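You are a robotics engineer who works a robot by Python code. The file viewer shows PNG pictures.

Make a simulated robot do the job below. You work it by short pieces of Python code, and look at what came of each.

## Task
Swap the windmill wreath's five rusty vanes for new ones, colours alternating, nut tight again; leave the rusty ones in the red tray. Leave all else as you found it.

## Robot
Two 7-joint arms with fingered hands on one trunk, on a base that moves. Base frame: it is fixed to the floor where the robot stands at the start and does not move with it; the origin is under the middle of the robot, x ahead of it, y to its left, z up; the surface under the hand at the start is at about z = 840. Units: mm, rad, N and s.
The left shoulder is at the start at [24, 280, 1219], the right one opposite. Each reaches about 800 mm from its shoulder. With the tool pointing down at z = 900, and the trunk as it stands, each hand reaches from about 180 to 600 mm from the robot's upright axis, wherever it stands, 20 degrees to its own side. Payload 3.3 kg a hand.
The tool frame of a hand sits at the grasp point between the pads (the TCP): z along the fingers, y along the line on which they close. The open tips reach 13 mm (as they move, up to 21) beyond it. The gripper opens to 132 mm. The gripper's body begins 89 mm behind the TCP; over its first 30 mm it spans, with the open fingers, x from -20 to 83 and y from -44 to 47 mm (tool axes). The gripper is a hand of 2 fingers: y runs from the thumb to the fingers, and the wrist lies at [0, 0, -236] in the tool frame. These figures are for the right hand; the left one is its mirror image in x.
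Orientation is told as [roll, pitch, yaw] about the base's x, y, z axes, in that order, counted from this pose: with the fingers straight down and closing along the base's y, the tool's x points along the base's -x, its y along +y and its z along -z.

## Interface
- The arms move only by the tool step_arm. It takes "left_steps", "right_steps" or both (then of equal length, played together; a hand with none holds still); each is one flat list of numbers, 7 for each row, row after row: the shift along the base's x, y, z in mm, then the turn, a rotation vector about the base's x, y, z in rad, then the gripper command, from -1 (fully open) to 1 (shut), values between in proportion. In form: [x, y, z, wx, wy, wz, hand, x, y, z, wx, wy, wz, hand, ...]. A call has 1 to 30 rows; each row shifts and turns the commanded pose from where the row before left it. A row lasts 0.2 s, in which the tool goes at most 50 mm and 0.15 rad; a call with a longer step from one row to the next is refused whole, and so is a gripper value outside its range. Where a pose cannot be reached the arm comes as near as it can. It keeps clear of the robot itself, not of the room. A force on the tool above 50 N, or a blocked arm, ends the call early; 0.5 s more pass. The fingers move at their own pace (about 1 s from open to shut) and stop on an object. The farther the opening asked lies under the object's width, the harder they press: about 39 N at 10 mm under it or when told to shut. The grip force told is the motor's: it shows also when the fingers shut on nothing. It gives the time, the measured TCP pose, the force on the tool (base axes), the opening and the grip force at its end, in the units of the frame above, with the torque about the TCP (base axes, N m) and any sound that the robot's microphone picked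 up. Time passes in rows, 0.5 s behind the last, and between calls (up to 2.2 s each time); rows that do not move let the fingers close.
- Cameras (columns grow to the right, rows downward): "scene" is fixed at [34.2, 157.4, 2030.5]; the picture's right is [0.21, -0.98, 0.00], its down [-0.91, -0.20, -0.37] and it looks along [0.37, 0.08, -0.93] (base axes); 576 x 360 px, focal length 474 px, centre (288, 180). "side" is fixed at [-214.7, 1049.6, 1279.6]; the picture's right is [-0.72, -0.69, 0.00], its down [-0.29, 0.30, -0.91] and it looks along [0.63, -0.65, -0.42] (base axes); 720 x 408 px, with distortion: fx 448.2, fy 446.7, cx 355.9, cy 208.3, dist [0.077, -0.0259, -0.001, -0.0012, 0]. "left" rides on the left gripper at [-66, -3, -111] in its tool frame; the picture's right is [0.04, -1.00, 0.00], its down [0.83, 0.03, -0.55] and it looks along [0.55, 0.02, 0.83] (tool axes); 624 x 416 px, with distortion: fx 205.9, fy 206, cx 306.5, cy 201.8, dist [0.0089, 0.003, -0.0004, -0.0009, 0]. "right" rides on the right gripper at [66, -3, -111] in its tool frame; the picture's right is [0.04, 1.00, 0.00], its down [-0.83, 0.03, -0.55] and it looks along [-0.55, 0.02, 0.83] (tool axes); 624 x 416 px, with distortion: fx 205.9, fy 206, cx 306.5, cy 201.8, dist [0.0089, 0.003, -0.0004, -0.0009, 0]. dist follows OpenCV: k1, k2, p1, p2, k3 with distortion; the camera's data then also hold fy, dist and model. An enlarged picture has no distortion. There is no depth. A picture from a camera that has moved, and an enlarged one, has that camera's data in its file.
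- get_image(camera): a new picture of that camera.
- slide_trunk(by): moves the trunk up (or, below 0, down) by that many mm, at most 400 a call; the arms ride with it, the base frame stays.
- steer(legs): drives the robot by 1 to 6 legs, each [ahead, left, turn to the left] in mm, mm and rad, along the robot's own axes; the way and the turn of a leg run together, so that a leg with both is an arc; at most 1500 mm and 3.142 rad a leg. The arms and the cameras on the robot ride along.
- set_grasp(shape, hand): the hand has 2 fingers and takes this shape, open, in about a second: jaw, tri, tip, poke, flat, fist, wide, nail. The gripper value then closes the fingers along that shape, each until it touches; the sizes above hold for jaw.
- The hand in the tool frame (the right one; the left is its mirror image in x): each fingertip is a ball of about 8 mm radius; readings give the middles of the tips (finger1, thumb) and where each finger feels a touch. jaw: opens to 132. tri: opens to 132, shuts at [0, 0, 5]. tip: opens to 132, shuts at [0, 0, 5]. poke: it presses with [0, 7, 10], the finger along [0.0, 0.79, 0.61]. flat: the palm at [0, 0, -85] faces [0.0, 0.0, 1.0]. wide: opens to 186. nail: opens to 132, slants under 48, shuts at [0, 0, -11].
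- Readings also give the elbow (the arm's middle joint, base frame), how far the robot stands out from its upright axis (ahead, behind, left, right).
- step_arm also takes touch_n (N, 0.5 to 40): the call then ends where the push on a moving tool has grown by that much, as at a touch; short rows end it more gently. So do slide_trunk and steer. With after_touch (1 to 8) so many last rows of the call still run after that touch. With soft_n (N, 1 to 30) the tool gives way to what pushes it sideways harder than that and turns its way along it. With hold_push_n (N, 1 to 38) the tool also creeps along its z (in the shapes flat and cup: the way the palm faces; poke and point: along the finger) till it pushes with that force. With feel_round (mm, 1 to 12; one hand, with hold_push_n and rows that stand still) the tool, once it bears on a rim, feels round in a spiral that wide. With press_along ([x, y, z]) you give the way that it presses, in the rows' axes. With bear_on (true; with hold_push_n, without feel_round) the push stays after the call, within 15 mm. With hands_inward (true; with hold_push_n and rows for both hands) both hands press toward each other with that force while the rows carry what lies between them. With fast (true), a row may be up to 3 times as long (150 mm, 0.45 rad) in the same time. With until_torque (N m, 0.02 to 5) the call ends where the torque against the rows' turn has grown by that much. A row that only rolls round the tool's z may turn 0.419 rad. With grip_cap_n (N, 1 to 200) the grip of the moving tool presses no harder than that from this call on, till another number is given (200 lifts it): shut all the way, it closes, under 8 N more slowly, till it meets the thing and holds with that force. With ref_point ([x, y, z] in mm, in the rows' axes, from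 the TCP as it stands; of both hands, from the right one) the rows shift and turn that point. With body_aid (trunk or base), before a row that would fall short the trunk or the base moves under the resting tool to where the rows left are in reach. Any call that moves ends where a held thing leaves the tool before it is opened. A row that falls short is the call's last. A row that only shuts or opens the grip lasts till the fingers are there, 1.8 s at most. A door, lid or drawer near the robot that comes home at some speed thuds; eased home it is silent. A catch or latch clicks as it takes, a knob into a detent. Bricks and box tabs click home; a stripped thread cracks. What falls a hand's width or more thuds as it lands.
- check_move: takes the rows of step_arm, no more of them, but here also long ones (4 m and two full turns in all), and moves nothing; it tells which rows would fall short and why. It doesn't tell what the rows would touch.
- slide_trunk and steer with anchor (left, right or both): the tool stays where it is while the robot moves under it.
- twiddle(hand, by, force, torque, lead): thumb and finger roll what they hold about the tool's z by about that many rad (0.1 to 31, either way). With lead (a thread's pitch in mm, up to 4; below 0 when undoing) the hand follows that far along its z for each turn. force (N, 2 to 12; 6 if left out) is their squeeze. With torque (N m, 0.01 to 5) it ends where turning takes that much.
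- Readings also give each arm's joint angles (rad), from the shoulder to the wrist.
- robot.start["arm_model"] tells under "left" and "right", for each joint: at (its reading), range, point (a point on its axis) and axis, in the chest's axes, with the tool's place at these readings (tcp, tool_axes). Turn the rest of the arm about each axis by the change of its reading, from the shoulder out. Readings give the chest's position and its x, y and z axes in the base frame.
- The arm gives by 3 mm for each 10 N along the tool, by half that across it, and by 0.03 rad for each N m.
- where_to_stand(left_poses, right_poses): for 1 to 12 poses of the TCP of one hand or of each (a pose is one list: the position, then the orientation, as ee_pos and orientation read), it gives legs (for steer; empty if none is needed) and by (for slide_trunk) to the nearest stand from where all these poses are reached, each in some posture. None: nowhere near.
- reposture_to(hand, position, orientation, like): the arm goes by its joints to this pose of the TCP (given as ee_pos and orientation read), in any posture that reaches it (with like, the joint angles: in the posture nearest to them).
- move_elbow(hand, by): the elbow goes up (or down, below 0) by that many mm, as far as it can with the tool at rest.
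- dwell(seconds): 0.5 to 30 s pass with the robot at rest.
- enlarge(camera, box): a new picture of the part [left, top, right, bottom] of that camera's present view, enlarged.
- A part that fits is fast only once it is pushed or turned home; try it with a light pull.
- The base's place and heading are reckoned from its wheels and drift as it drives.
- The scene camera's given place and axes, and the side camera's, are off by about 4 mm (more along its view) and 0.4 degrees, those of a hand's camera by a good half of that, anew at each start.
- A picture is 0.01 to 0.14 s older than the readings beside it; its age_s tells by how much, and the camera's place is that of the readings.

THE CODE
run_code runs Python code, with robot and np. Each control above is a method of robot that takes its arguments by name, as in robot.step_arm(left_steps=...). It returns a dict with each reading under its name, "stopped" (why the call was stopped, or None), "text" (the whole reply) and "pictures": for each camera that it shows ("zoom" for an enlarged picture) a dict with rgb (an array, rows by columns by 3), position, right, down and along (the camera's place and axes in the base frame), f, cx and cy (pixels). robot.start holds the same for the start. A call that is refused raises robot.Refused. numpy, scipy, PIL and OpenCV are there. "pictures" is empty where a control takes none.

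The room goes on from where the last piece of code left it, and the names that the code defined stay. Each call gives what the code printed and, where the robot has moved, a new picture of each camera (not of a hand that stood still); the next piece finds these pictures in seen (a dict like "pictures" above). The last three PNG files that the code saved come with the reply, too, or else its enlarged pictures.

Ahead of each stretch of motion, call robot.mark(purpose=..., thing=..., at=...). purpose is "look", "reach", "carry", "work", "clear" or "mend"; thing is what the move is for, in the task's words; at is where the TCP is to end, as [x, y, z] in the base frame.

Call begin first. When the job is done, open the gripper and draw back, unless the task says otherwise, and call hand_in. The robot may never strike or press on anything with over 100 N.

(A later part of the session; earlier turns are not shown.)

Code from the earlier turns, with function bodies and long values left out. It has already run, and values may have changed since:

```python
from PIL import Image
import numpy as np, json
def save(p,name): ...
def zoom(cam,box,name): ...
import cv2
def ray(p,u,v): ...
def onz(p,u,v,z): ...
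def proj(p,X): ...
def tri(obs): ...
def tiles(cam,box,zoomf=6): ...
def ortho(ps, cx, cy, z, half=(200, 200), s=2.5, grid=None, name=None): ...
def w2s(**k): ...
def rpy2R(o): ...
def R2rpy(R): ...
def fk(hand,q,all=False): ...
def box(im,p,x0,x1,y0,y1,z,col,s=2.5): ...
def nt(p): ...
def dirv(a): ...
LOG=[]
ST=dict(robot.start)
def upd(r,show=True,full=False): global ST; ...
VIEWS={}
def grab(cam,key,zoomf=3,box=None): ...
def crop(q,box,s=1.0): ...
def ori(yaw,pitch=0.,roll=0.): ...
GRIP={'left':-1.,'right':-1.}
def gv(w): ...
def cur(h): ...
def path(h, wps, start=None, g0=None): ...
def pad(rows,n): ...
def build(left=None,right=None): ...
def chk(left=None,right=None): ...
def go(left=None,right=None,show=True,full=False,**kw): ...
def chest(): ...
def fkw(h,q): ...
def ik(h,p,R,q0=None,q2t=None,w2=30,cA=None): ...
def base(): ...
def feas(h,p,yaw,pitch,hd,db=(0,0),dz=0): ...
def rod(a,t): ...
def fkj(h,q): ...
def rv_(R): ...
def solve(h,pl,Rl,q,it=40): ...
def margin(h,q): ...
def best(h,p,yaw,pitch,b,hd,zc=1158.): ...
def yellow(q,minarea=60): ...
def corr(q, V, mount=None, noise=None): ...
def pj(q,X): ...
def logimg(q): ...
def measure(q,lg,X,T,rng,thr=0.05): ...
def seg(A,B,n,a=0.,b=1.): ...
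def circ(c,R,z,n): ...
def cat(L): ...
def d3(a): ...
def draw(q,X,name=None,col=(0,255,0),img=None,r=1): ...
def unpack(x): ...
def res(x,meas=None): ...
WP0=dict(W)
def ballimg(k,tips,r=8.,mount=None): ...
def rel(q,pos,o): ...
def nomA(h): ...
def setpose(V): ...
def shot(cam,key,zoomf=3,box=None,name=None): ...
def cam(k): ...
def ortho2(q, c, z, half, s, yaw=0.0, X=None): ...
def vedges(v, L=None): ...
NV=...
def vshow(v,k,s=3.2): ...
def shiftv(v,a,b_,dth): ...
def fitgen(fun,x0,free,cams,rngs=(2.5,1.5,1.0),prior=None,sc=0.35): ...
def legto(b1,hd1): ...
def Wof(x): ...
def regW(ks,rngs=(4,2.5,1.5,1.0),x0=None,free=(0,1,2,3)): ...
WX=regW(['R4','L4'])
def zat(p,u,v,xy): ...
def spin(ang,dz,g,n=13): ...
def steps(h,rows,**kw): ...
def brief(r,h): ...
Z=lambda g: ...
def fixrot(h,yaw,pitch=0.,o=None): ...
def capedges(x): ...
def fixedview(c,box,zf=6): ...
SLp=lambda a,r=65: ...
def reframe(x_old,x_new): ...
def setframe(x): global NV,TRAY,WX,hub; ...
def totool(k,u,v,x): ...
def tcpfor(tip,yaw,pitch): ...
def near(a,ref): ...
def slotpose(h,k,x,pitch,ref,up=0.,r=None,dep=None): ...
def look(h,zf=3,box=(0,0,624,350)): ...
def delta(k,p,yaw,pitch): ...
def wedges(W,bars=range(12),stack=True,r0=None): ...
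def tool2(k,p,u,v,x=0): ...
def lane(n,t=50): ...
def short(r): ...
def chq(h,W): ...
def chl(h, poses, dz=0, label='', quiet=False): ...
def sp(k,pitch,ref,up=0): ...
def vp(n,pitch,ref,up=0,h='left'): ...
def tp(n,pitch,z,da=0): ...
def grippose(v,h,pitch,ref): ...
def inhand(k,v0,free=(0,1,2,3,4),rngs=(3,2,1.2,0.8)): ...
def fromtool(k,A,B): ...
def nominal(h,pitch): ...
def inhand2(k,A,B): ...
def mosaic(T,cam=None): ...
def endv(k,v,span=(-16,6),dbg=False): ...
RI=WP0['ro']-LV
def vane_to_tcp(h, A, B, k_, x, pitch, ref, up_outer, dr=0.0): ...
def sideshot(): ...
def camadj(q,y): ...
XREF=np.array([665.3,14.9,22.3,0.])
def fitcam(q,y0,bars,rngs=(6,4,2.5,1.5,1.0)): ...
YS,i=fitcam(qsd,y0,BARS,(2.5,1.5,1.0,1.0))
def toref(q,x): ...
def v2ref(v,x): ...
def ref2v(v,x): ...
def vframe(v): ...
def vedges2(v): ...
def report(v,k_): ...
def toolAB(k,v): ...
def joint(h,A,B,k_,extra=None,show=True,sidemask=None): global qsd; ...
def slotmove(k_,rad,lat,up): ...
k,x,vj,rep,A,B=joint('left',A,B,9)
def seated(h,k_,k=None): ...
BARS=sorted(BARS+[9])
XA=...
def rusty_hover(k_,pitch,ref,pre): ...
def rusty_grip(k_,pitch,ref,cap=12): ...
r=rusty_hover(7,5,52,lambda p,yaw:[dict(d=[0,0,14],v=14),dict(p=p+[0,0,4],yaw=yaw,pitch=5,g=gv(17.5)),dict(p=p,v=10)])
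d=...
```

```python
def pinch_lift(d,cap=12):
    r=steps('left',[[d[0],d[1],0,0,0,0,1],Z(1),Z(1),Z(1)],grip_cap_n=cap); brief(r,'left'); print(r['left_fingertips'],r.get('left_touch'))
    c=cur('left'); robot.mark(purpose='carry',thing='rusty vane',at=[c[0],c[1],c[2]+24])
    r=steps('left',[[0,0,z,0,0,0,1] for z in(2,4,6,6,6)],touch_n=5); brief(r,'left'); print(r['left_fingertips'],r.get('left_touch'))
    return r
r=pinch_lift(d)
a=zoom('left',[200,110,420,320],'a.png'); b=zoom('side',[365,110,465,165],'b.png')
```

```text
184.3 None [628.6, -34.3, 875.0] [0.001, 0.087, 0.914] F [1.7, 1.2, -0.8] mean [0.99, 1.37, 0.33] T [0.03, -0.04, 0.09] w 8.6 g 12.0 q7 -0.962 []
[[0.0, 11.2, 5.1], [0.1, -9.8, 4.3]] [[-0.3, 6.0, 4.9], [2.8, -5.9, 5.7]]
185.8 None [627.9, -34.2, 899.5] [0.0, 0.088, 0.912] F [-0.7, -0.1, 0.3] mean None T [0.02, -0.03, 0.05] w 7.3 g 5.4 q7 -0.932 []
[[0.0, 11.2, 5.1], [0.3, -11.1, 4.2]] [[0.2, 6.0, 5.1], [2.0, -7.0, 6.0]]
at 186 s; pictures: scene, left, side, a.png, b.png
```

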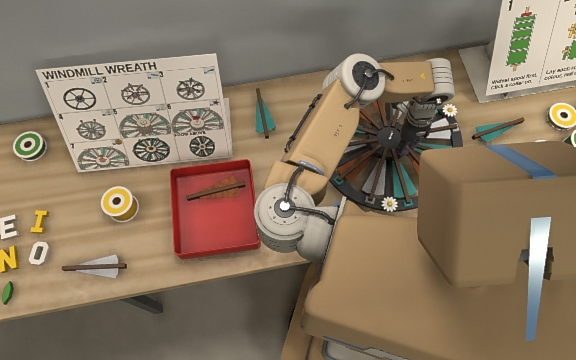

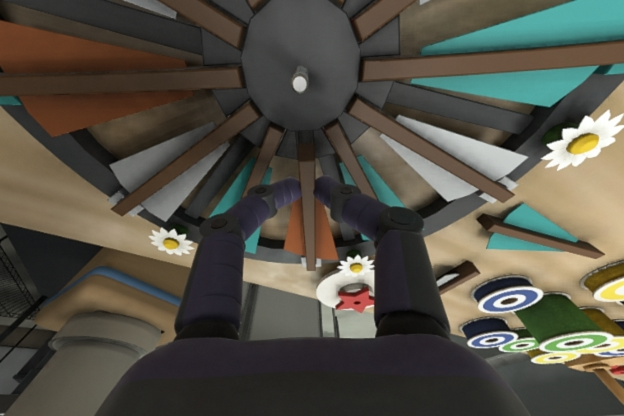

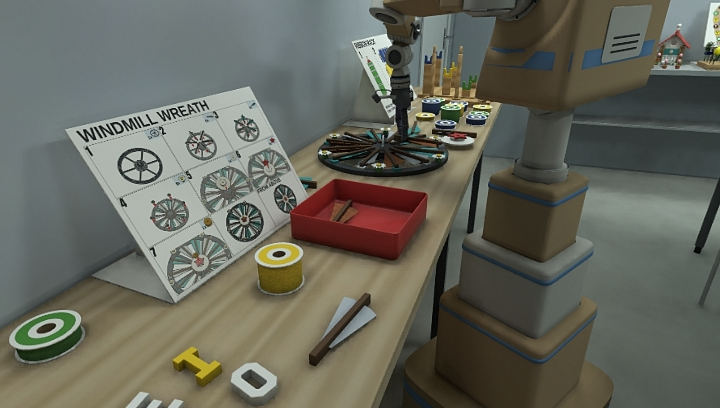

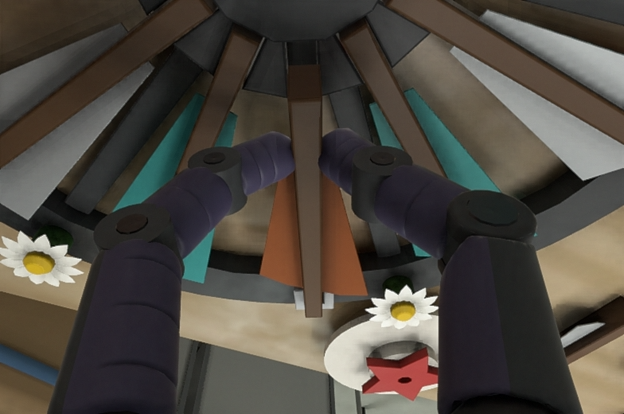

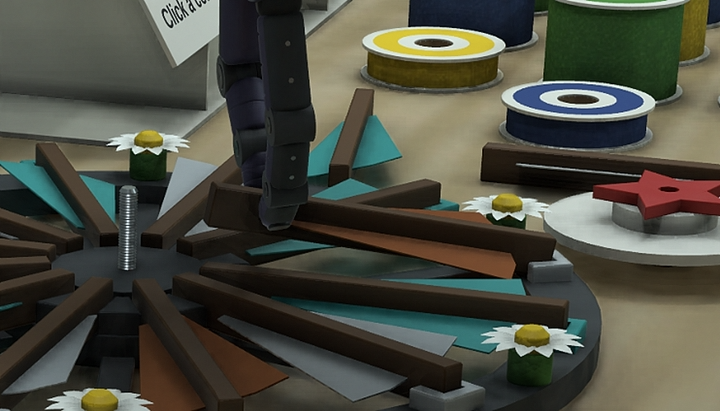

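```python
k=look('left'); SG=27.6; DEP=4.6; A0,B0=nominal('left',5); v=fromtool(k,A0,B0); v,i=fitgen(vedges,v,(0,1,2),[cam(k)],(3,2),prior=[3,3,3]); print('slope',endv(k,v,(-20,4)),v)
r=steps('left',[Z(0.97),Z(0.97),Z(0.97)],grip_cap_n=14); brief(r,'left'); print(r['left_fingertips'],r.get('left_touch'))
k=look('left'); v=fromtool(k,A0,B0); v,i=fitgen(vedges,v,(0,1,2),[cam(k)],(3,2),prior=[3,3,3]); print('slope',endv(k,v,(-20,4)),v)
b=zoom('side',[365,110,465,165],'b.png')
```

```text
slope -7.049999999999816 [648.62  -7.38 232.15 898.49   0.07]
186.6 None [627.9, -33.9, 899.3] [0.002, 0.088, 0.912] F [-1.0, -1.4, -0.1] mean [-0.22, 0.39, -0.03] T [0.0, -0.02, 0.05] w 6.7 g 6.2 q7 -0.934 []
[[0.0, 11.2, 5.1], [0.3, -11.1, 4.2]] [[-0.3, 4.6, 5.1], [2.0, -5.6, 5.4]]
slope -8.249999999999833 [645.55 -10.8  232.4  898.29   0.06]
at 187 s; pictures: scene, side, b.png
```

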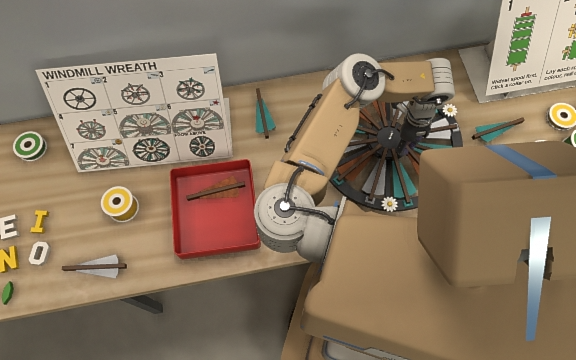

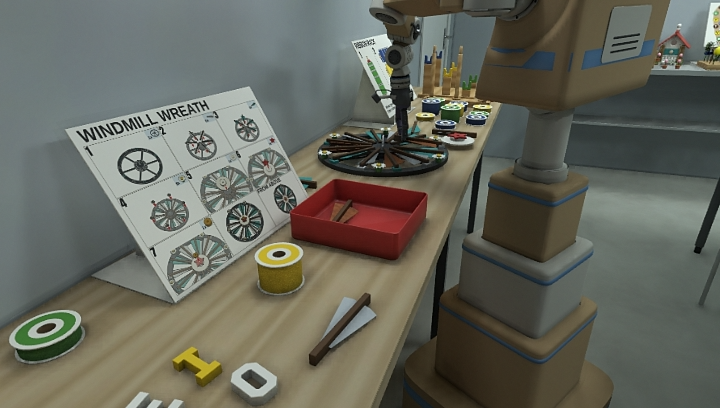

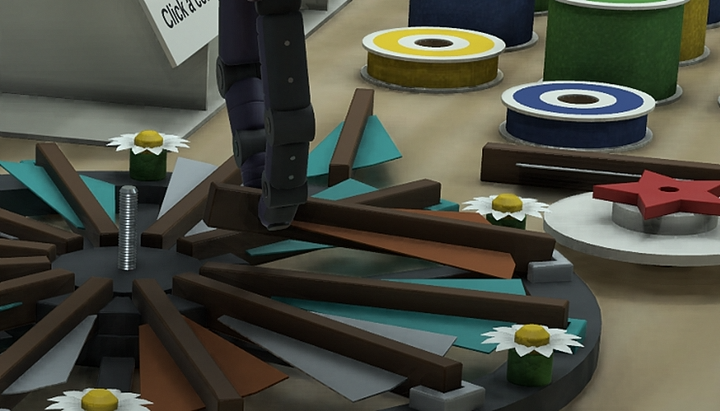

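```python
BARS.remove(7)
def to_tray(n,da,pitch,via=(575,200)):
    pl=lane(n); c0=cur('left'); yaw=TRAY[2]+90+da
    Lw=[dict(d=[0,0,18],v=18,pitch=c0[4]+(pitch-c0[4])*0.5),dict(d=[-3,10,30],v=32,pitch=pitch),dict(p=[*via,945],yaw=c0[3]+(yaw-c0[3])*0.45,v=42),dict(p=[*(pl+[25,-40]),932],yaw=c0[3]+(yaw-c0[3])*0.95,v=42),dict(p=[*pl,925],yaw=yaw,v=28)]
    if not chq('left',Lw+[dict(p=[*pl,864])]): return None
    robot.mark(purpose='carry',thing='rusty vane',at=[*pl,866])
    r=go(left=Lw); print(r['left_fingertips'],r.get('left_touch'),r['left_joint angles']); return r
r=to_tray(13,2.7,12)
a=zoom('left',[150,60,470,340],'a.png')
```

```text
20 every row is in reach
t 191.4 stopped: None
  left [369.0, 475.5, 924.6] [0.0, 0.212, 1.962] F [-0.8, 0.2, 0.0] T [-0.01, 0.03, 0.03] w 6.0 g 6.4
  right [449.4, -415.0, 1078.2] [0.004, 0.0, 0.844] F [0.8, 0.5, -0.3] T [0.0, -0.01, 0.01] w 132.0 g 0.1
[[0.0, 11.2, 5.1], [-1.2, -10.9, 5.3]] [[0.4, 4.8, 5.4], [-0.2, -5.2, 4.9]] [1.545, 2.075, -1.895, 1.927, -1.166, 0.096, -1.251]
at 191 s; pictures: scene, left, side, a.png
```

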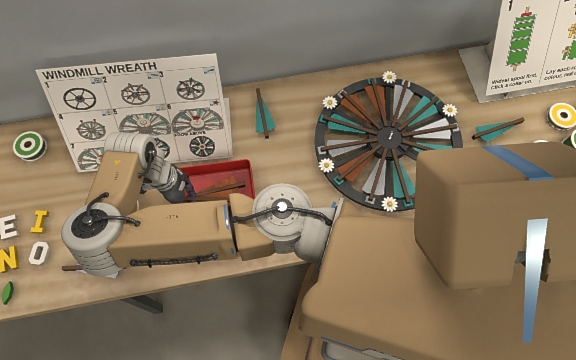

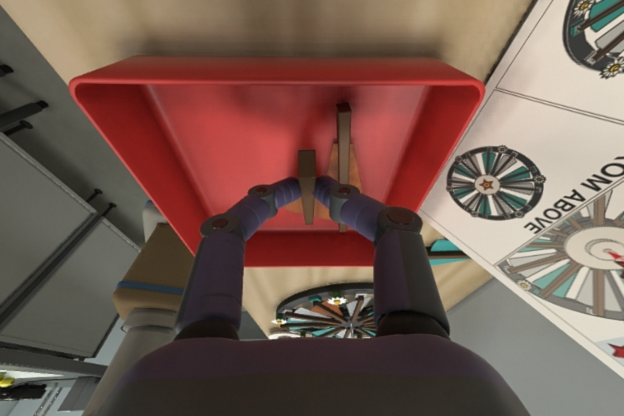

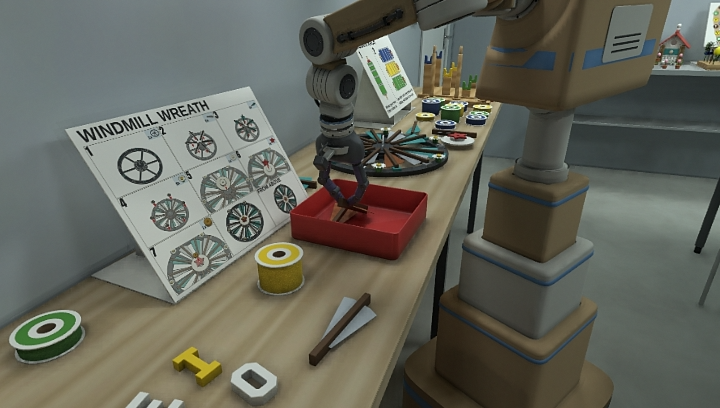

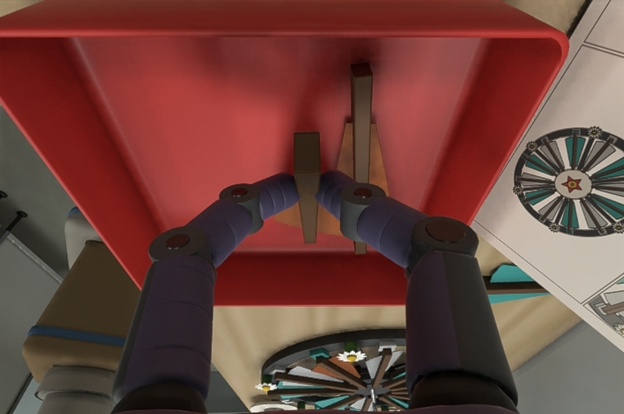

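```python
print([l for L in LOG for l in L['text'].split('\n') if any(w in l.lower() for w in('sound','heard','thud','click','micro'))])
pl=lane(13)
r=go(left=[dict(p=[*pl,878],v=12)]); print(r['left_fingertips'],r.get('left_touch'))
r=go(left=[dict(p=[*pl,864],v=4)],touch_n=2.5); print(r['left_fingertips'],r.get('left_touch'))
a=zoom('left',[150,60,470,340],'a.png'); b=zoom('side',[280,170,440,265],'b.png')
```

```text
[]
t 192.6 stopped: None
  left [365.3, 478.8, 878.4] [-0.005, 0.21, 1.97] F [-0.3, 0.2, 0.0] T [-0.01, 0.0, -0.03] w 6.0 g 6.4
  right [449.3, -414.9, 1078.5] [0.004, 0.0, 0.844] F [0.3, -0.4, 0.1] T [0.03, 0.01, -0.02] w 132.0 g 0.0
[[0.0, 11.2, 5.1], [-1.2, -10.9, 5.3]] [[0.7, 5.3, 6.7], [-0.1, -4.9, 4.7]]
t 193.9 stopped: None
  left [367.9, 475.5, 863.9] [-0.005, 0.21, 1.97] F [-0.6, 0.7, 0.1] T [0.0, 0.0, 0.0] w 6.0 g 6.1
  right [449.3, -414.9, 1078.2] [0.004, 0.0, 0.844] F [-0.7, -0.3, -0.9] T [0.02, -0.02, -0.02] w 132.0 g 0.1
[[0.0, 11.2, 5.1], [-1.2, -10.9, 5.3]] [[-0.1, 4.9, 5.3], [-0.4, -5.4, 5.6]]
at 194 s; pictures: scene, left, side, a.png, b.png
```

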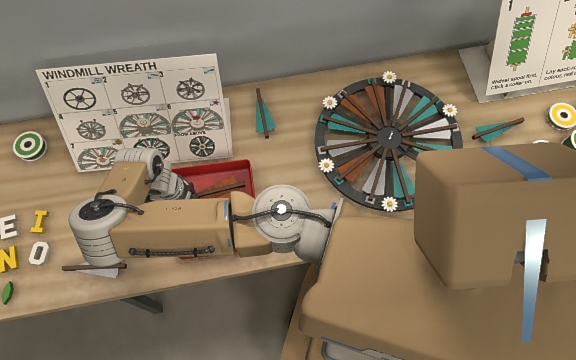

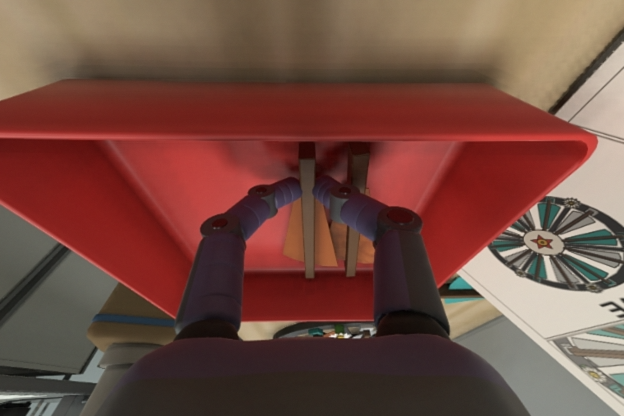

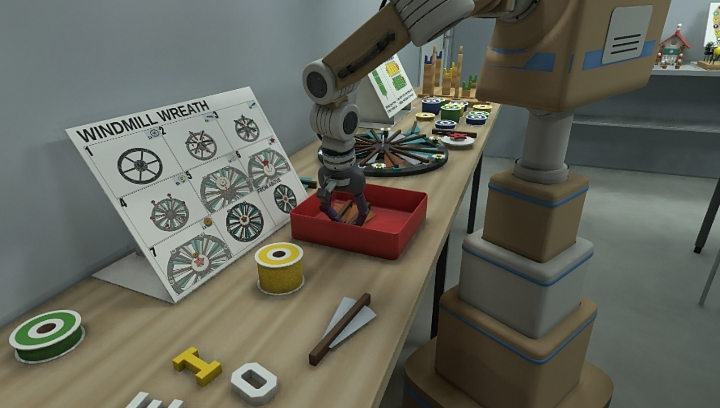

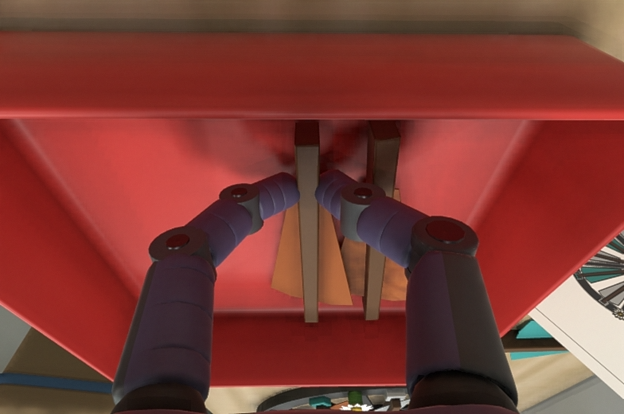

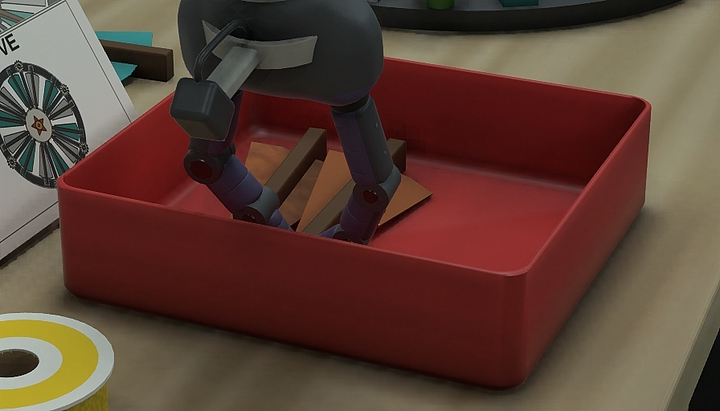

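```python
robot.mark(purpose='clear',thing='rusty vane',at=[*pl,920])
r=steps('left',[Z(gv(16))])
SG=21.0; DEP=7.0
pg,yaw=grippose(NV['G2'],'left',-10,104); print(pg,yaw)
Lw=[dict(d=[0,0,14],v=14),dict(d=[0,0,44],v=44),dict(p=[270,600,922],pitch=2,g=gv(24),v=45),dict(p=pg+[12,-16,42],yaw=yaw,pitch=-10,v=45),dict(p=pg+[0,0,20],v=20)]
if chq('left',Lw+[dict(d=[0,0,-20]),dict(d=[0,0,60])]):
    robot.mark(purpose='reach',thing='new grey vane',at=list(pg))
    r=go(left=Lw); print(r['left_fingertips'],r['left_joint angles'])
    k=look('left'); v,i=fitgen(vedges,NV['G2'],[0,1,2],[cam(k)],(7,5,3,2,1.2,1)); print(v,i,NV['G2'])
    Image.fromarray(draw(cam(k),vedges(v)[0],r=2)[150:1000,600:1250]).save('a.png')
```

```text
[157.83 739.88 858.42] 104.28544131584442
15 every row is in reach
t 197.9 stopped: None
  left [157.8, 740.5, 879.3] [0.004, -0.17, 1.817] F [-0.3, -0.9, -0.4] T [0.03, 0.0, 0.0] w 23.1 g 0.0
  right [449.4, -414.9, 1078.2] [0.004, 0.0, 0.844] F [-0.3, -0.9, -0.4] T [-0.02, -0.02, 0.02] w 132.0 g 0.1
[[0.1, 20.0, 5.0], [0.4, -20.4, 5.2]] [1.641, 2.0, -2.508, 0.778, -0.737, 0.419, -2.168]
[146.12 764.5  284.17 860.5    0.  ] (74, 0.76, 0.28) [np.float64(152.4325664475092), np.float64(761.0682638344164), np.float64(284.2854413158444), np.float64(860.5), np.float64(0.0)]
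at 198 s; pictures: scene, left, side, a.png
```

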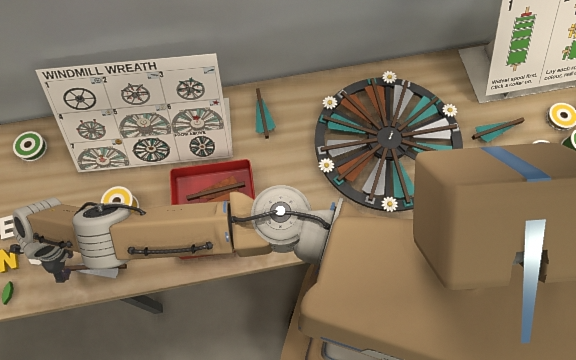

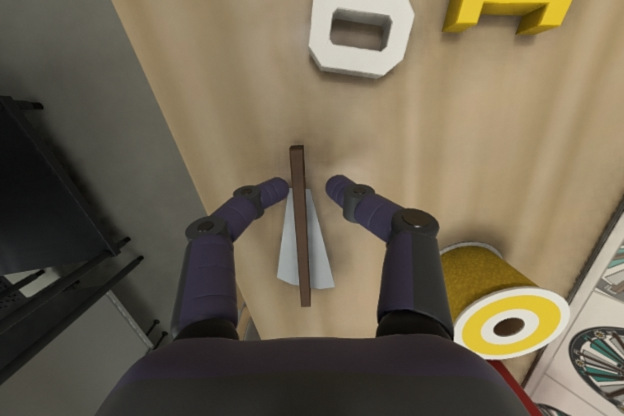

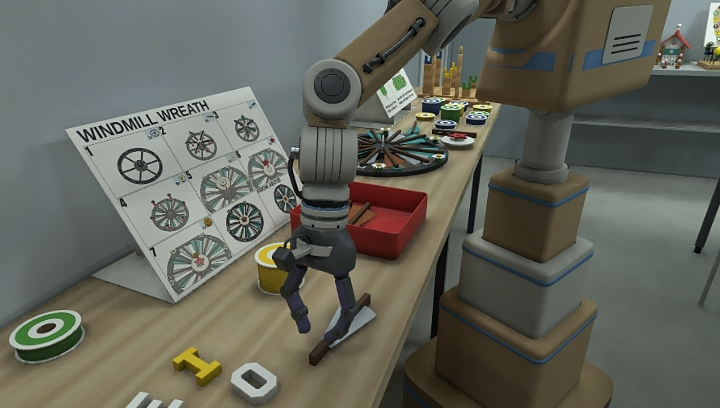

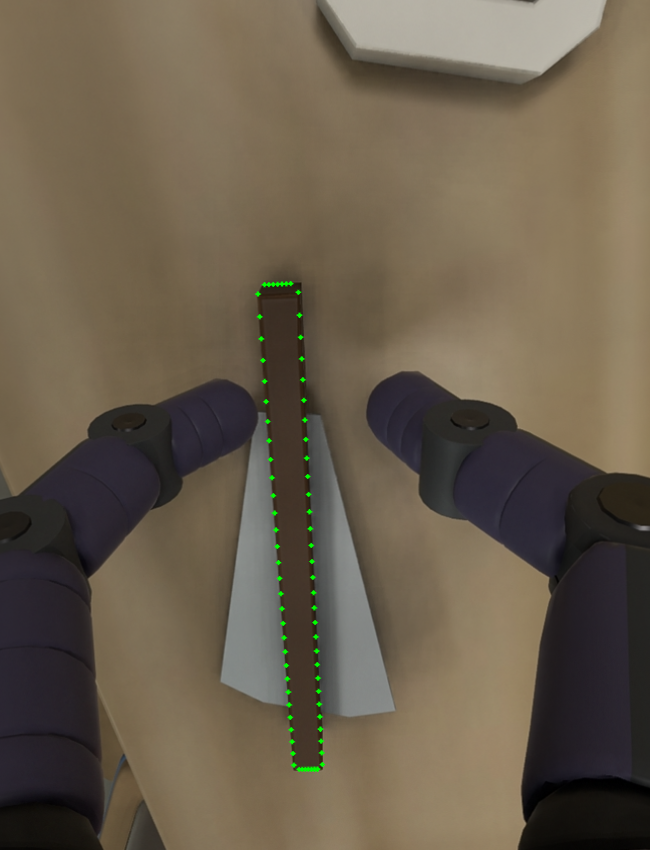

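```python
v0=shiftv(list(v),2.5,0,0); v,i=fitgen(vedges2,v0,[0,1,2,3],[cam(k)],(2,1.2,1,0.8),prior=[5,5,5,3]); print(v,i)
Image.fromarray(cv2.resize(draw(cam(k),vedges2(v)[0][::2],r=1)[400:950,780:1020],None,fx=1.5,fy=1.5,interpolation=cv2.INTER_CUBIC)).save('a.png')
```

```text
[146.43 761.93 284.27 858.94   0.  ] (91, 0.71, 0.24)
at 198 s; pictures: a.png
```

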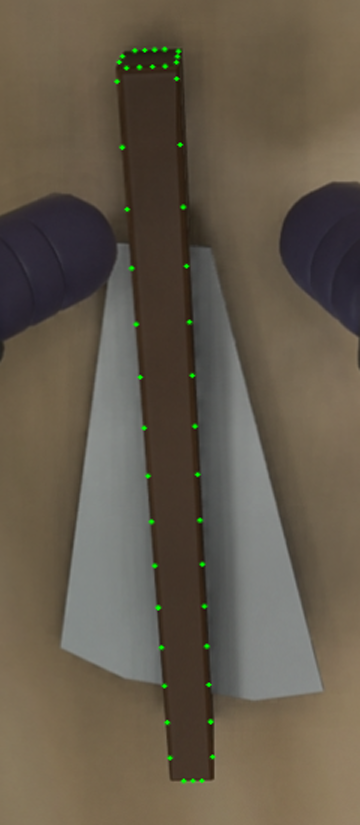

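```python
def pick_new(h,k,v,pitch,ref,cap=14):
    pg,yaw=grippose(v,h,pitch,ref); d,rv=delta(k,pg,yaw,pitch); print(d,rv*1000); g=GRIP[h]
    r=steps(h,[[d[0]*.8,d[1]*.8,d[2]*0.3,*rv,g],[d[0]*.2,d[1]*.2,d[2]*0.4,0,0,0,g],[0,0,d[2]*0.3,0,0,0,g],Z(g),Z(1),Z(1),Z(1),Z(1)],grip_cap_n=cap); brief(r,h); print(r[h+'_fingertips'],r.get(h+'_touch'))
    return r
r=pick_new('left',k,v,-10,104)
if r['left_grip_force']>11 and 4<r['left_width']<10:
    robot.mark(purpose='carry',thing='new grey vane',at=[628,-34,885])
    r=steps('left',[[0,0,3,0,0,0,1],[0,0,7,0,0,0,1],[1,-2,12,0,0,0,1],[3,-5,12,0,0,0,1]]); brief(r,'left'); print(r['left_fingertips'],r.get('left_touch'))
k=look('left'); A,B=nominal('left',-10); A=A+[0,0,-1]; v=fromtool(k,A,B); s=endv(k,v); print(s); v[4]=s if s is not None else -3
v,i,A,B=inhand(k,v,(0,1,2,4),(2,1.2,0.8)); print(v,i,A,B)
Image.fromarray(draw(cam(k),vedges2(v)[0][::2],r=2)[300:1050,650:1200]).save('a.png')
```

```text
[ -7.23   0.96 -22.13] [ 3.44 -1.78  4.2 ]
198.8 None [151.8, 740.5, 859.3] [0.002, -0.18, 1.818] F [0.2, 0.2, -0.8] mean None T [0.01, 0.02, 0.0] w 23.1 g 0.0 q7 -2.585 ['left hand out of reach, approached as far as the arm can: row 3 (row 3: joint 3 at its end (1 is at the shoulder); short by 4.0 mm and 0.0 rad)']
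[[0.1, 20.0, 5.0], [0.4, -20.4, 5.2]] None
-1.5999999999997954
[145.77 761.75 284.07 863.7   -1.47] (74, 1.0, 0.15) [-22.61  -0.3    0.88] [130.55  -0.42 -22.92]
at 199 s; pictures: scene, left, side, a.png
```

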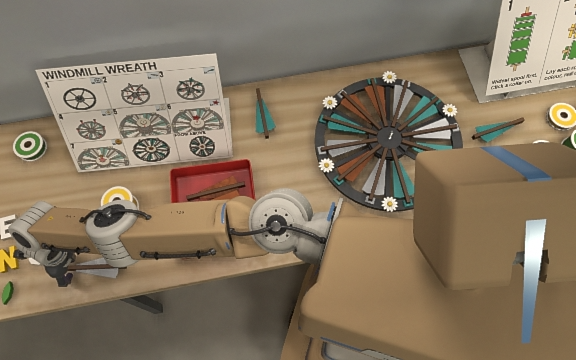

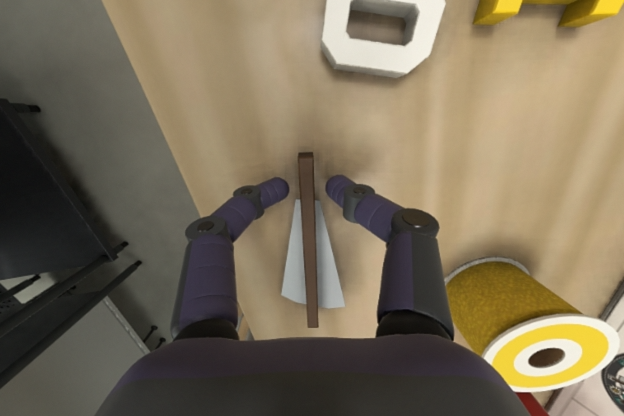

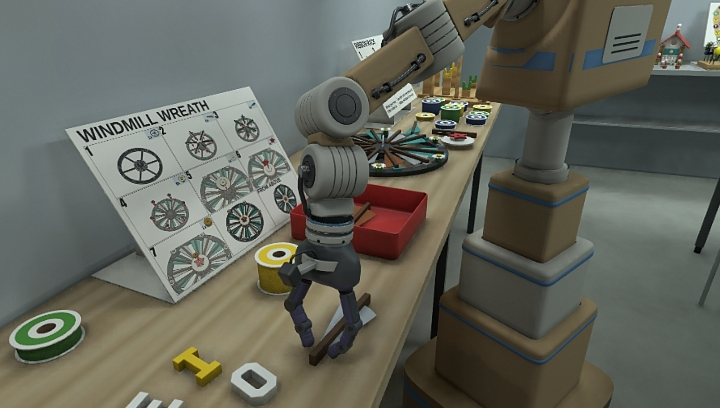

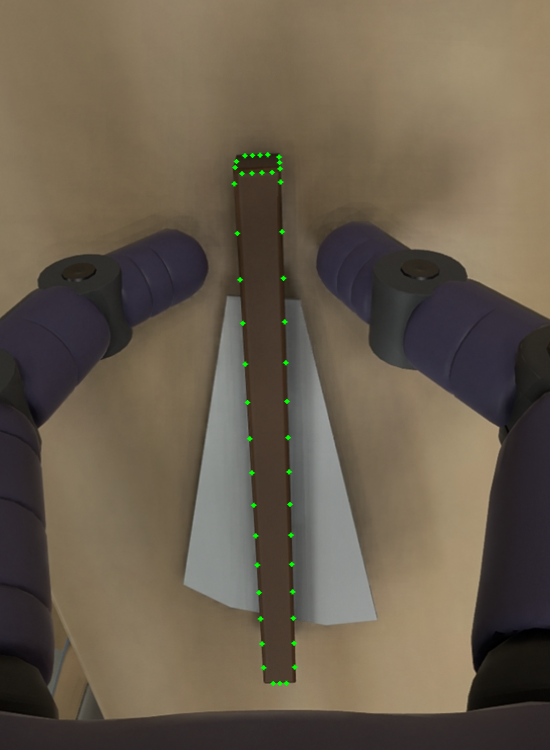

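```python
GRIP['left']=gv(24)
v,i=fitgen(vedges2,[146.3,761.8,284.2,860,0],[0,1,2,3],[cam(k)],(2,1.2,1,0.8),prior=[5,5,5,3]); print(v,i,VIEWS[k]['pos'])
pg,yaw=grippose(v,'left',-10,104); d,rv=delta(k,pg,yaw,-10); print(d,rv*1000)
robot.mark(purpose='reach',thing='new grey vane',at=list(pg))
r=upd(robot.slide_trunk(by=float(np.clip(d[2],-5,-1))))
k=look('left'); v,i=fitgen(vedges2,v,[0,1,2,3],[cam(k)],(2,1.2,1,0.8),prior=[5,5,5,3]); pg,yaw=grippose(v,'left',-10,104); d,rv=delta(k,pg,yaw,-10); print(v,i,d,rv*1000,ST['left_joint angles'])
```

```text
[145.59 761.78 284.13 859.79   0.  ] (92, 0.98, 0.23) [150.89 739.94 860.53]
[ 0.04  0.64 -2.81] [-4.49 -3.92  1.74]
t 199.5 stopped: None
  left [152.0, 740.8, 857.2] [0.005, -0.179, 1.817] F [0.3, 0.0, 0.0] T [0.02, 0.04, 0.02] w 23.1 g 0.0
  right [449.6, -413.9, 1074.9] [0.004, 0.001, 0.844] F [-0.8, 0.3, -0.6] T [0.01, 0.04, 0.01] w 132.0 g 0.0
[147.28 763.06 284.3  860.09   0.  ] (92, 0.98, 0.23) [0.23 1.28 1.08] [-3.88 -6.15  2.05] [2.03, 2.018, -2.562, 0.482, -0.944, 0.295, -2.517]
at 200 s; pictures: scene, left, side, 864_zoom.png, 865_zoom.png, 866_zoom.png
```

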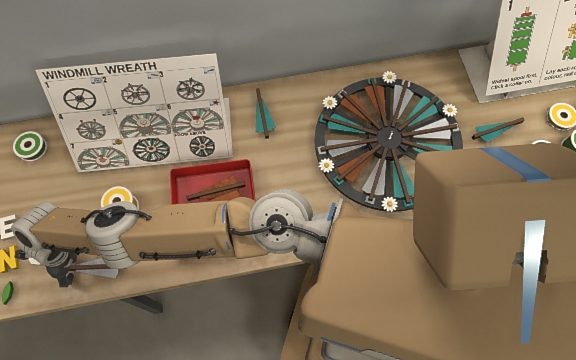

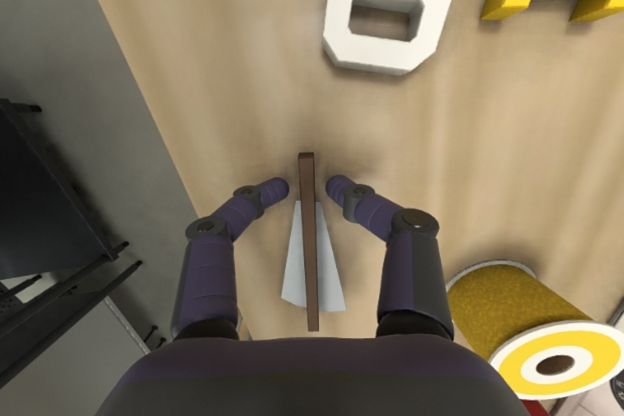

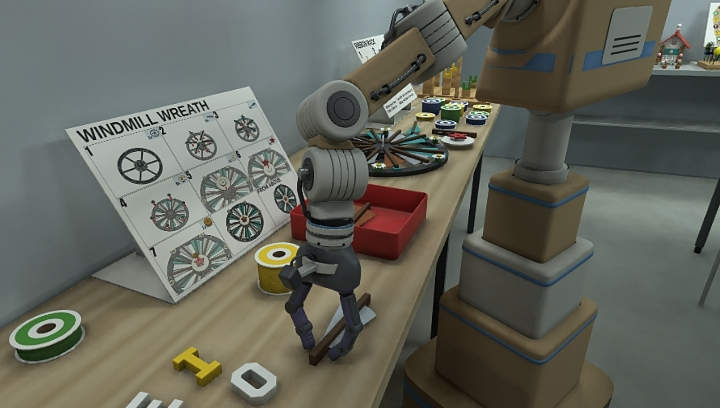

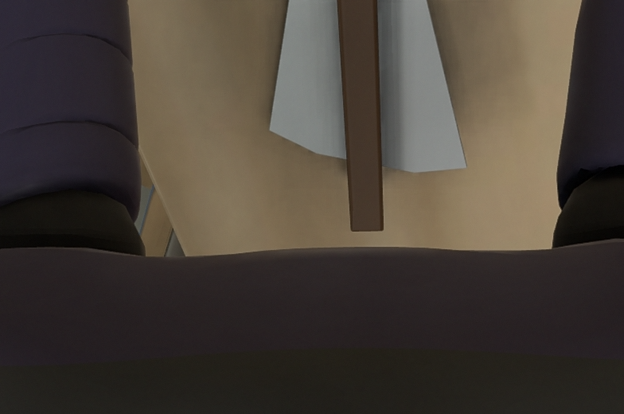

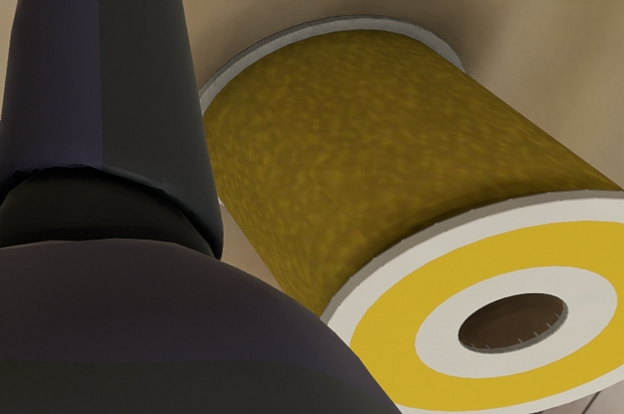

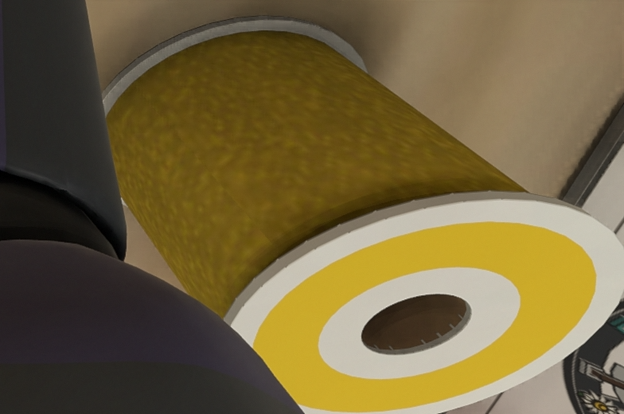

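```python
A,B=nominal('left',-10); A=A+[0,0,-1]; vv=[0,0,0,0,-4.]; 
def drooped(A,B,h,pitch,deg):
    Rt=ori(180 if h=='left' else 0,pitch); g_=np.array([0,0,5.]); ax=Rt.T@np.array([0,1.,0]); Rd=rod(ax,np.radians(deg)); return g_+Rd@(A-g_),g_+Rd@(B-g_)
A,B=drooped(A,B,'left',-10,4); print(A,B)
p,yaw=vane_to_tcp('left',A,B,7,WX,-10,52,11,dr=-1); print(p,yaw)
def backpath(p,yaw): return [dict(p=[195,680,942],v=35),dict(p=[400,480,945],yaw=90,v=45),dict(p=[560,220,948],yaw=70,v=45),dict(p=[p[0]-5,p[1]+25,940],yaw=yaw+2,v=45),dict(p=[p[0],p[1],922],yaw=yaw,pitch=-10,v=25),dict(p=p,v=13)]
ok=chq('left',[dict(d=[0,0,10]),dict(d=[4,-7,24])]+backpath(p,yaw)+[dict(d=[0,0,-18])])
if ok:
    r=steps('left',[Z(1)]*4,grip_cap_n=14); brief(r,'left'); print(r['left_fingertips'],r.get('left_touch'))
    if r['left_grip_force']>11 and 4<r['left_width']<10:
        robot.mark(purpose='carry',thing='new grey vane',at=[p[0],p[1],881])
        r=steps('left',[[0,0,3,0,0,0,1],[0,-1,7,0,0,0,1],[1,-2,12,0,0,0,1],[3,-5,12,0,0,0,1]]); brief(r,'left'); print(r['left_fingertips'],r.get('left_touch'))
    k=look('left'); v=fromtool(k,A,B); s=endv(k,v); print(s); v[4]=s if s is not None else -3
    v,i,A,B=inhand(k,v,(0,1,2,4),(2,1.2,0.8)); print(v,i,A,B)
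    Image.fromarray(draw(cam(k),vedges2(v)[0][::2],r=2)[300:1050,650:1200]).save('a.png')
```

```text
[-21.55   0.    -0.76] [132.53  -0.   -15.97]
[630.27 -30.77 893.36] 52.303999999999974
31 left hand would fall short: row 14, 20, 21, 22, 23, 24, 25, 26, 27, 28, 29, 30 (row 14: joint 5 at its end (1 is at the shoulder); short by 17.0 mm and 0.017 rad; the last pose is in reach with the trunk moved by -50.0 mm; with bo
at 200 s; pictures: scene, side
```

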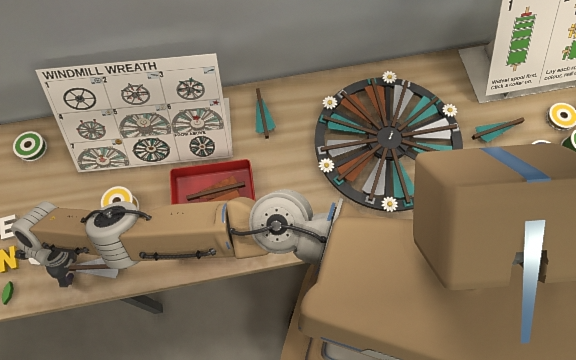

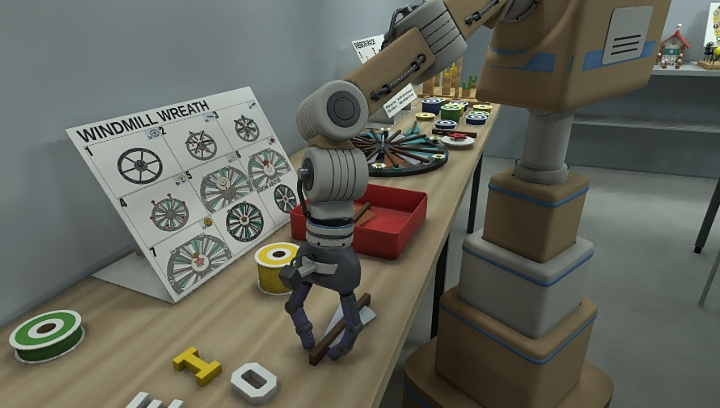

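```python
def bp2(pt,z,via,y1):
    return [dict(p=[200,680,z-5],pitch=-10+(pt+10)*0.3,v=40),dict(p=[*via,z],yaw=y1,pitch=pt,v=47),dict(p=[570,220,940],yaw=70,pitch=pt*0.5,v=47),dict(p=[p[0]-5,p[1]+25,940],yaw=yaw+2,pitch=-10,v=47),dict(p=[p[0],p[1],922],yaw=yaw,pitch=-10,v=25),dict(p=p,v=13)]
pre=[dict(d=[0,0,10]),dict(d=[4,-7,24])]
for pt,z,via,y1 in((12,930,(390,490),104),(5,930,(390,490),104),(0,930,(400,510),95),(-5,935,(420,510),95),(12,930,(420,510),80)):
    print(pt,z,via,y1,end=' '); chq('left',pre+bp2(pt,z,via,y1)+[dict(d=[0,0,-18])])
```

```text
12 930 (390, 490) 104 28 every row is in reach
5 930 (390, 490) 104 28 every row is in reach
0 930 (400, 510) 95 29 every row is in reach
-5 935 (420, 510) 95 28 every row is in reach
12 930 (420, 510) 80 28 every row is in reach
at 200 s; pictures: scene, side
```

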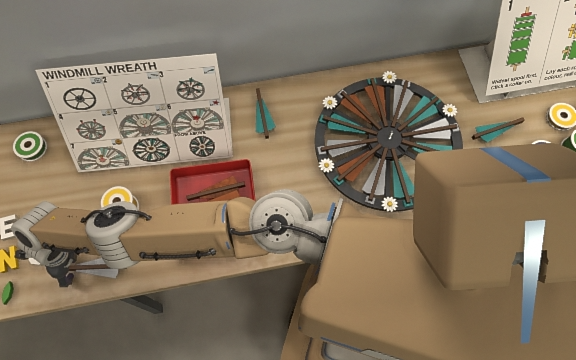

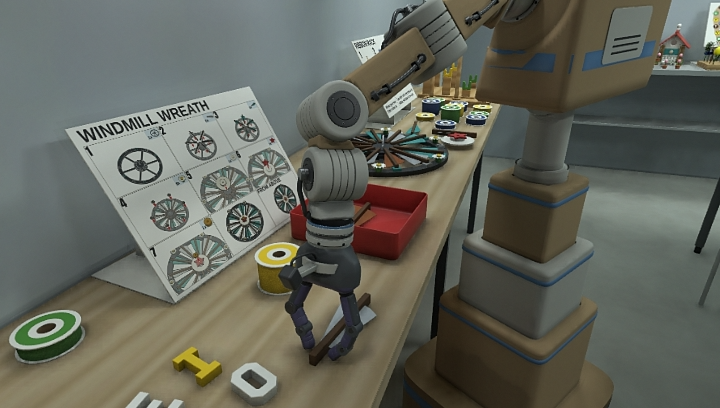

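```python
r=steps('left',[Z(1)]*4,grip_cap_n=14); brief(r,'left'); print(r['left_fingertips'],r.get('left_touch'))
if r['left_grip_force']>11 and 4<r['left_width']<10:
    robot.mark(purpose='carry',thing='new grey vane',at=[p[0],p[1],881])
    r=steps('left',[[0,0,3,0,0,0,1],[0,-1,7,0,0,0,1],[1,-2,12,0,0,0,1],[3,-5,12,0,0,0,1]]); brief(r,'left'); print(r['left_fingertips'],r.get('left_touch'))
k=look('left'); v=fromtool(k,A,B); s=endv(k,v); print(s); v[4]=s if s is not None else -3
v,i,A,B=inhand(k,v,(0,1,2,4),(2,1.2,0.8)); print(v,i,A,B)
Image.fromarray(draw(cam(k),vedges2(v)[0][::2],r=2)[300:1050,650:1200]).save('a.png')
```

```text
201.3 None [151.8, 740.7, 857.2] [0.005, -0.179, 1.817] F [1.4, -0.2, -0.1] mean [0.01, 0.08, -0.12] T [0.0, -0.01, 0.0] w 6.3 g 13.9 q7 -2.517 []
[[-0.2, 10.2, 5.5], [-0.5, -10.3, 4.3]] [[0.2, 4.5, 5.1], [-0.8, -4.7, 3.5]]
202.6 None [156.6, 731.1, 889.0] [0.005, -0.18, 1.817] F [-0.3, 0.5, 0.0] mean None T [0.01, 0.0, 0.03] w 6.3 g 14.6 q7 -2.478 []
[[-0.2, 10.2, 5.5], [-0.5, -10.3, 4.3]] [[-0.2, 5.2, 4.7], [-0.6, -5.4, 3.6]]
-4.199999999999832
[150.19 751.77 284.21 893.19  -4.2 ] (73, 0.97, 0.23) [-21.83  -0.22  -0.71] [132.27  -0.4  -17.47]
at 203 s; pictures: scene, left, side, a.png
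```

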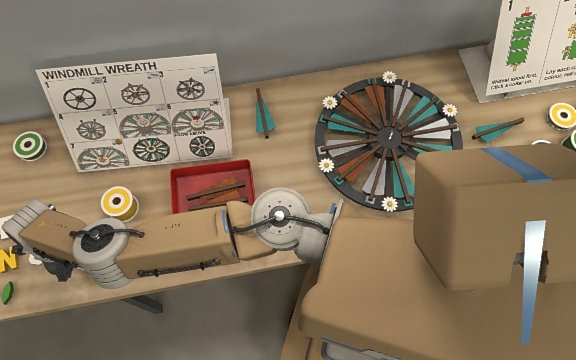

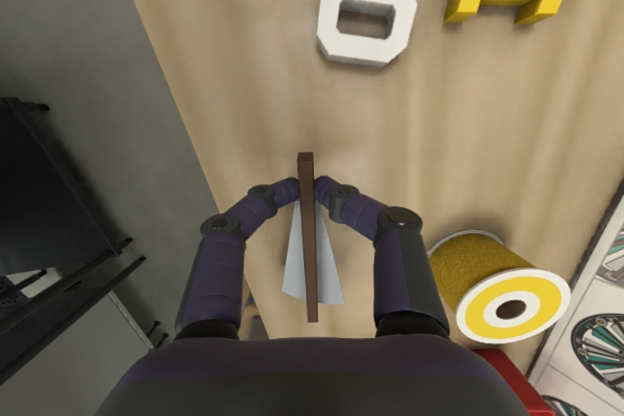

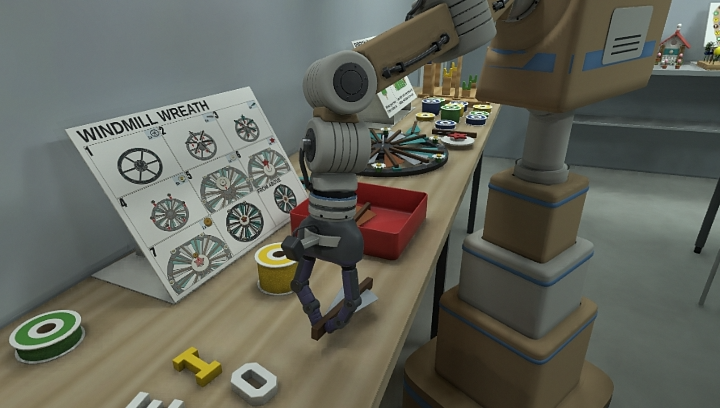

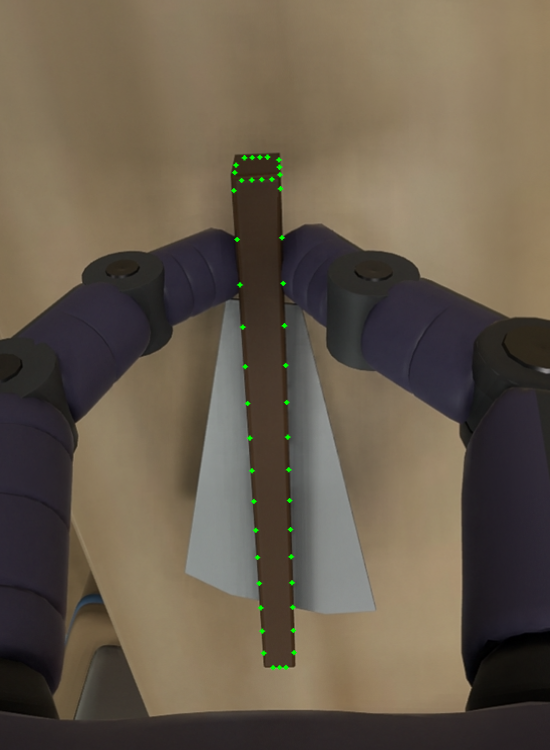

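```python
A,B=drooped(A,B,'left',-10,0.8)
p,yaw=vane_to_tcp('left',A,B,7,WX,-10,52,12,dr=-1); print(p,yaw)
Lw=bp2(5,930,(390,490),104)
if chq('left',Lw+[dict(d=[0,0,-18])]):
    r=go(left=Lw); print(r['left_fingertips'],r.get('left_touch'),r['left_joint angles'],[l for l in r['text'].split('\n') if 'reach' in l])
    k,x,vj,rep,A,B=joint('left',A,B,7)
```

```text
[630.01 -30.7  894.71] 52.237151791906626
26 every row is in reach
t 205.6 stopped: stopped in row 13 (left hand): the held thing left the tool; the commanded pose is now the measured one
  left [472.4, 366.7, 935.9] [-0.003, 0.068, 1.538] F [-0.4, -0.3, -0.2] T [-0.02, 0.01, 0.02] w 0.0 g 10.9
  right [445.8, -413.6, 1075.6] [0.0, -0.002, 0.844] F [0.9, 0.1, -0.3] T [0.01, 0.04, -0.02] w 132.0 g 0.1
[[-0.4, 7.0, 5.4], [0.2, -6.5, 6.0]] None [1.41, 1.539, -1.667, 2.168, -1.309, -0.101, -0.897] []
['l126'] [664.28  15.19  22.32  -0.31] (369, 0.67, 0.23)
[471.24 390.21 268.51 937.31   5.49] (74, 0.65, 0.31)
inner (radial,left,up) [-212.63 -382.04   62.27]  outer [-243.14 -290.89   77.11]
in hand [-24.26   1.33  -2.98] [130.68   0.39  -7.22]
at 206 s; pictures: scene, left, side, j.png
```

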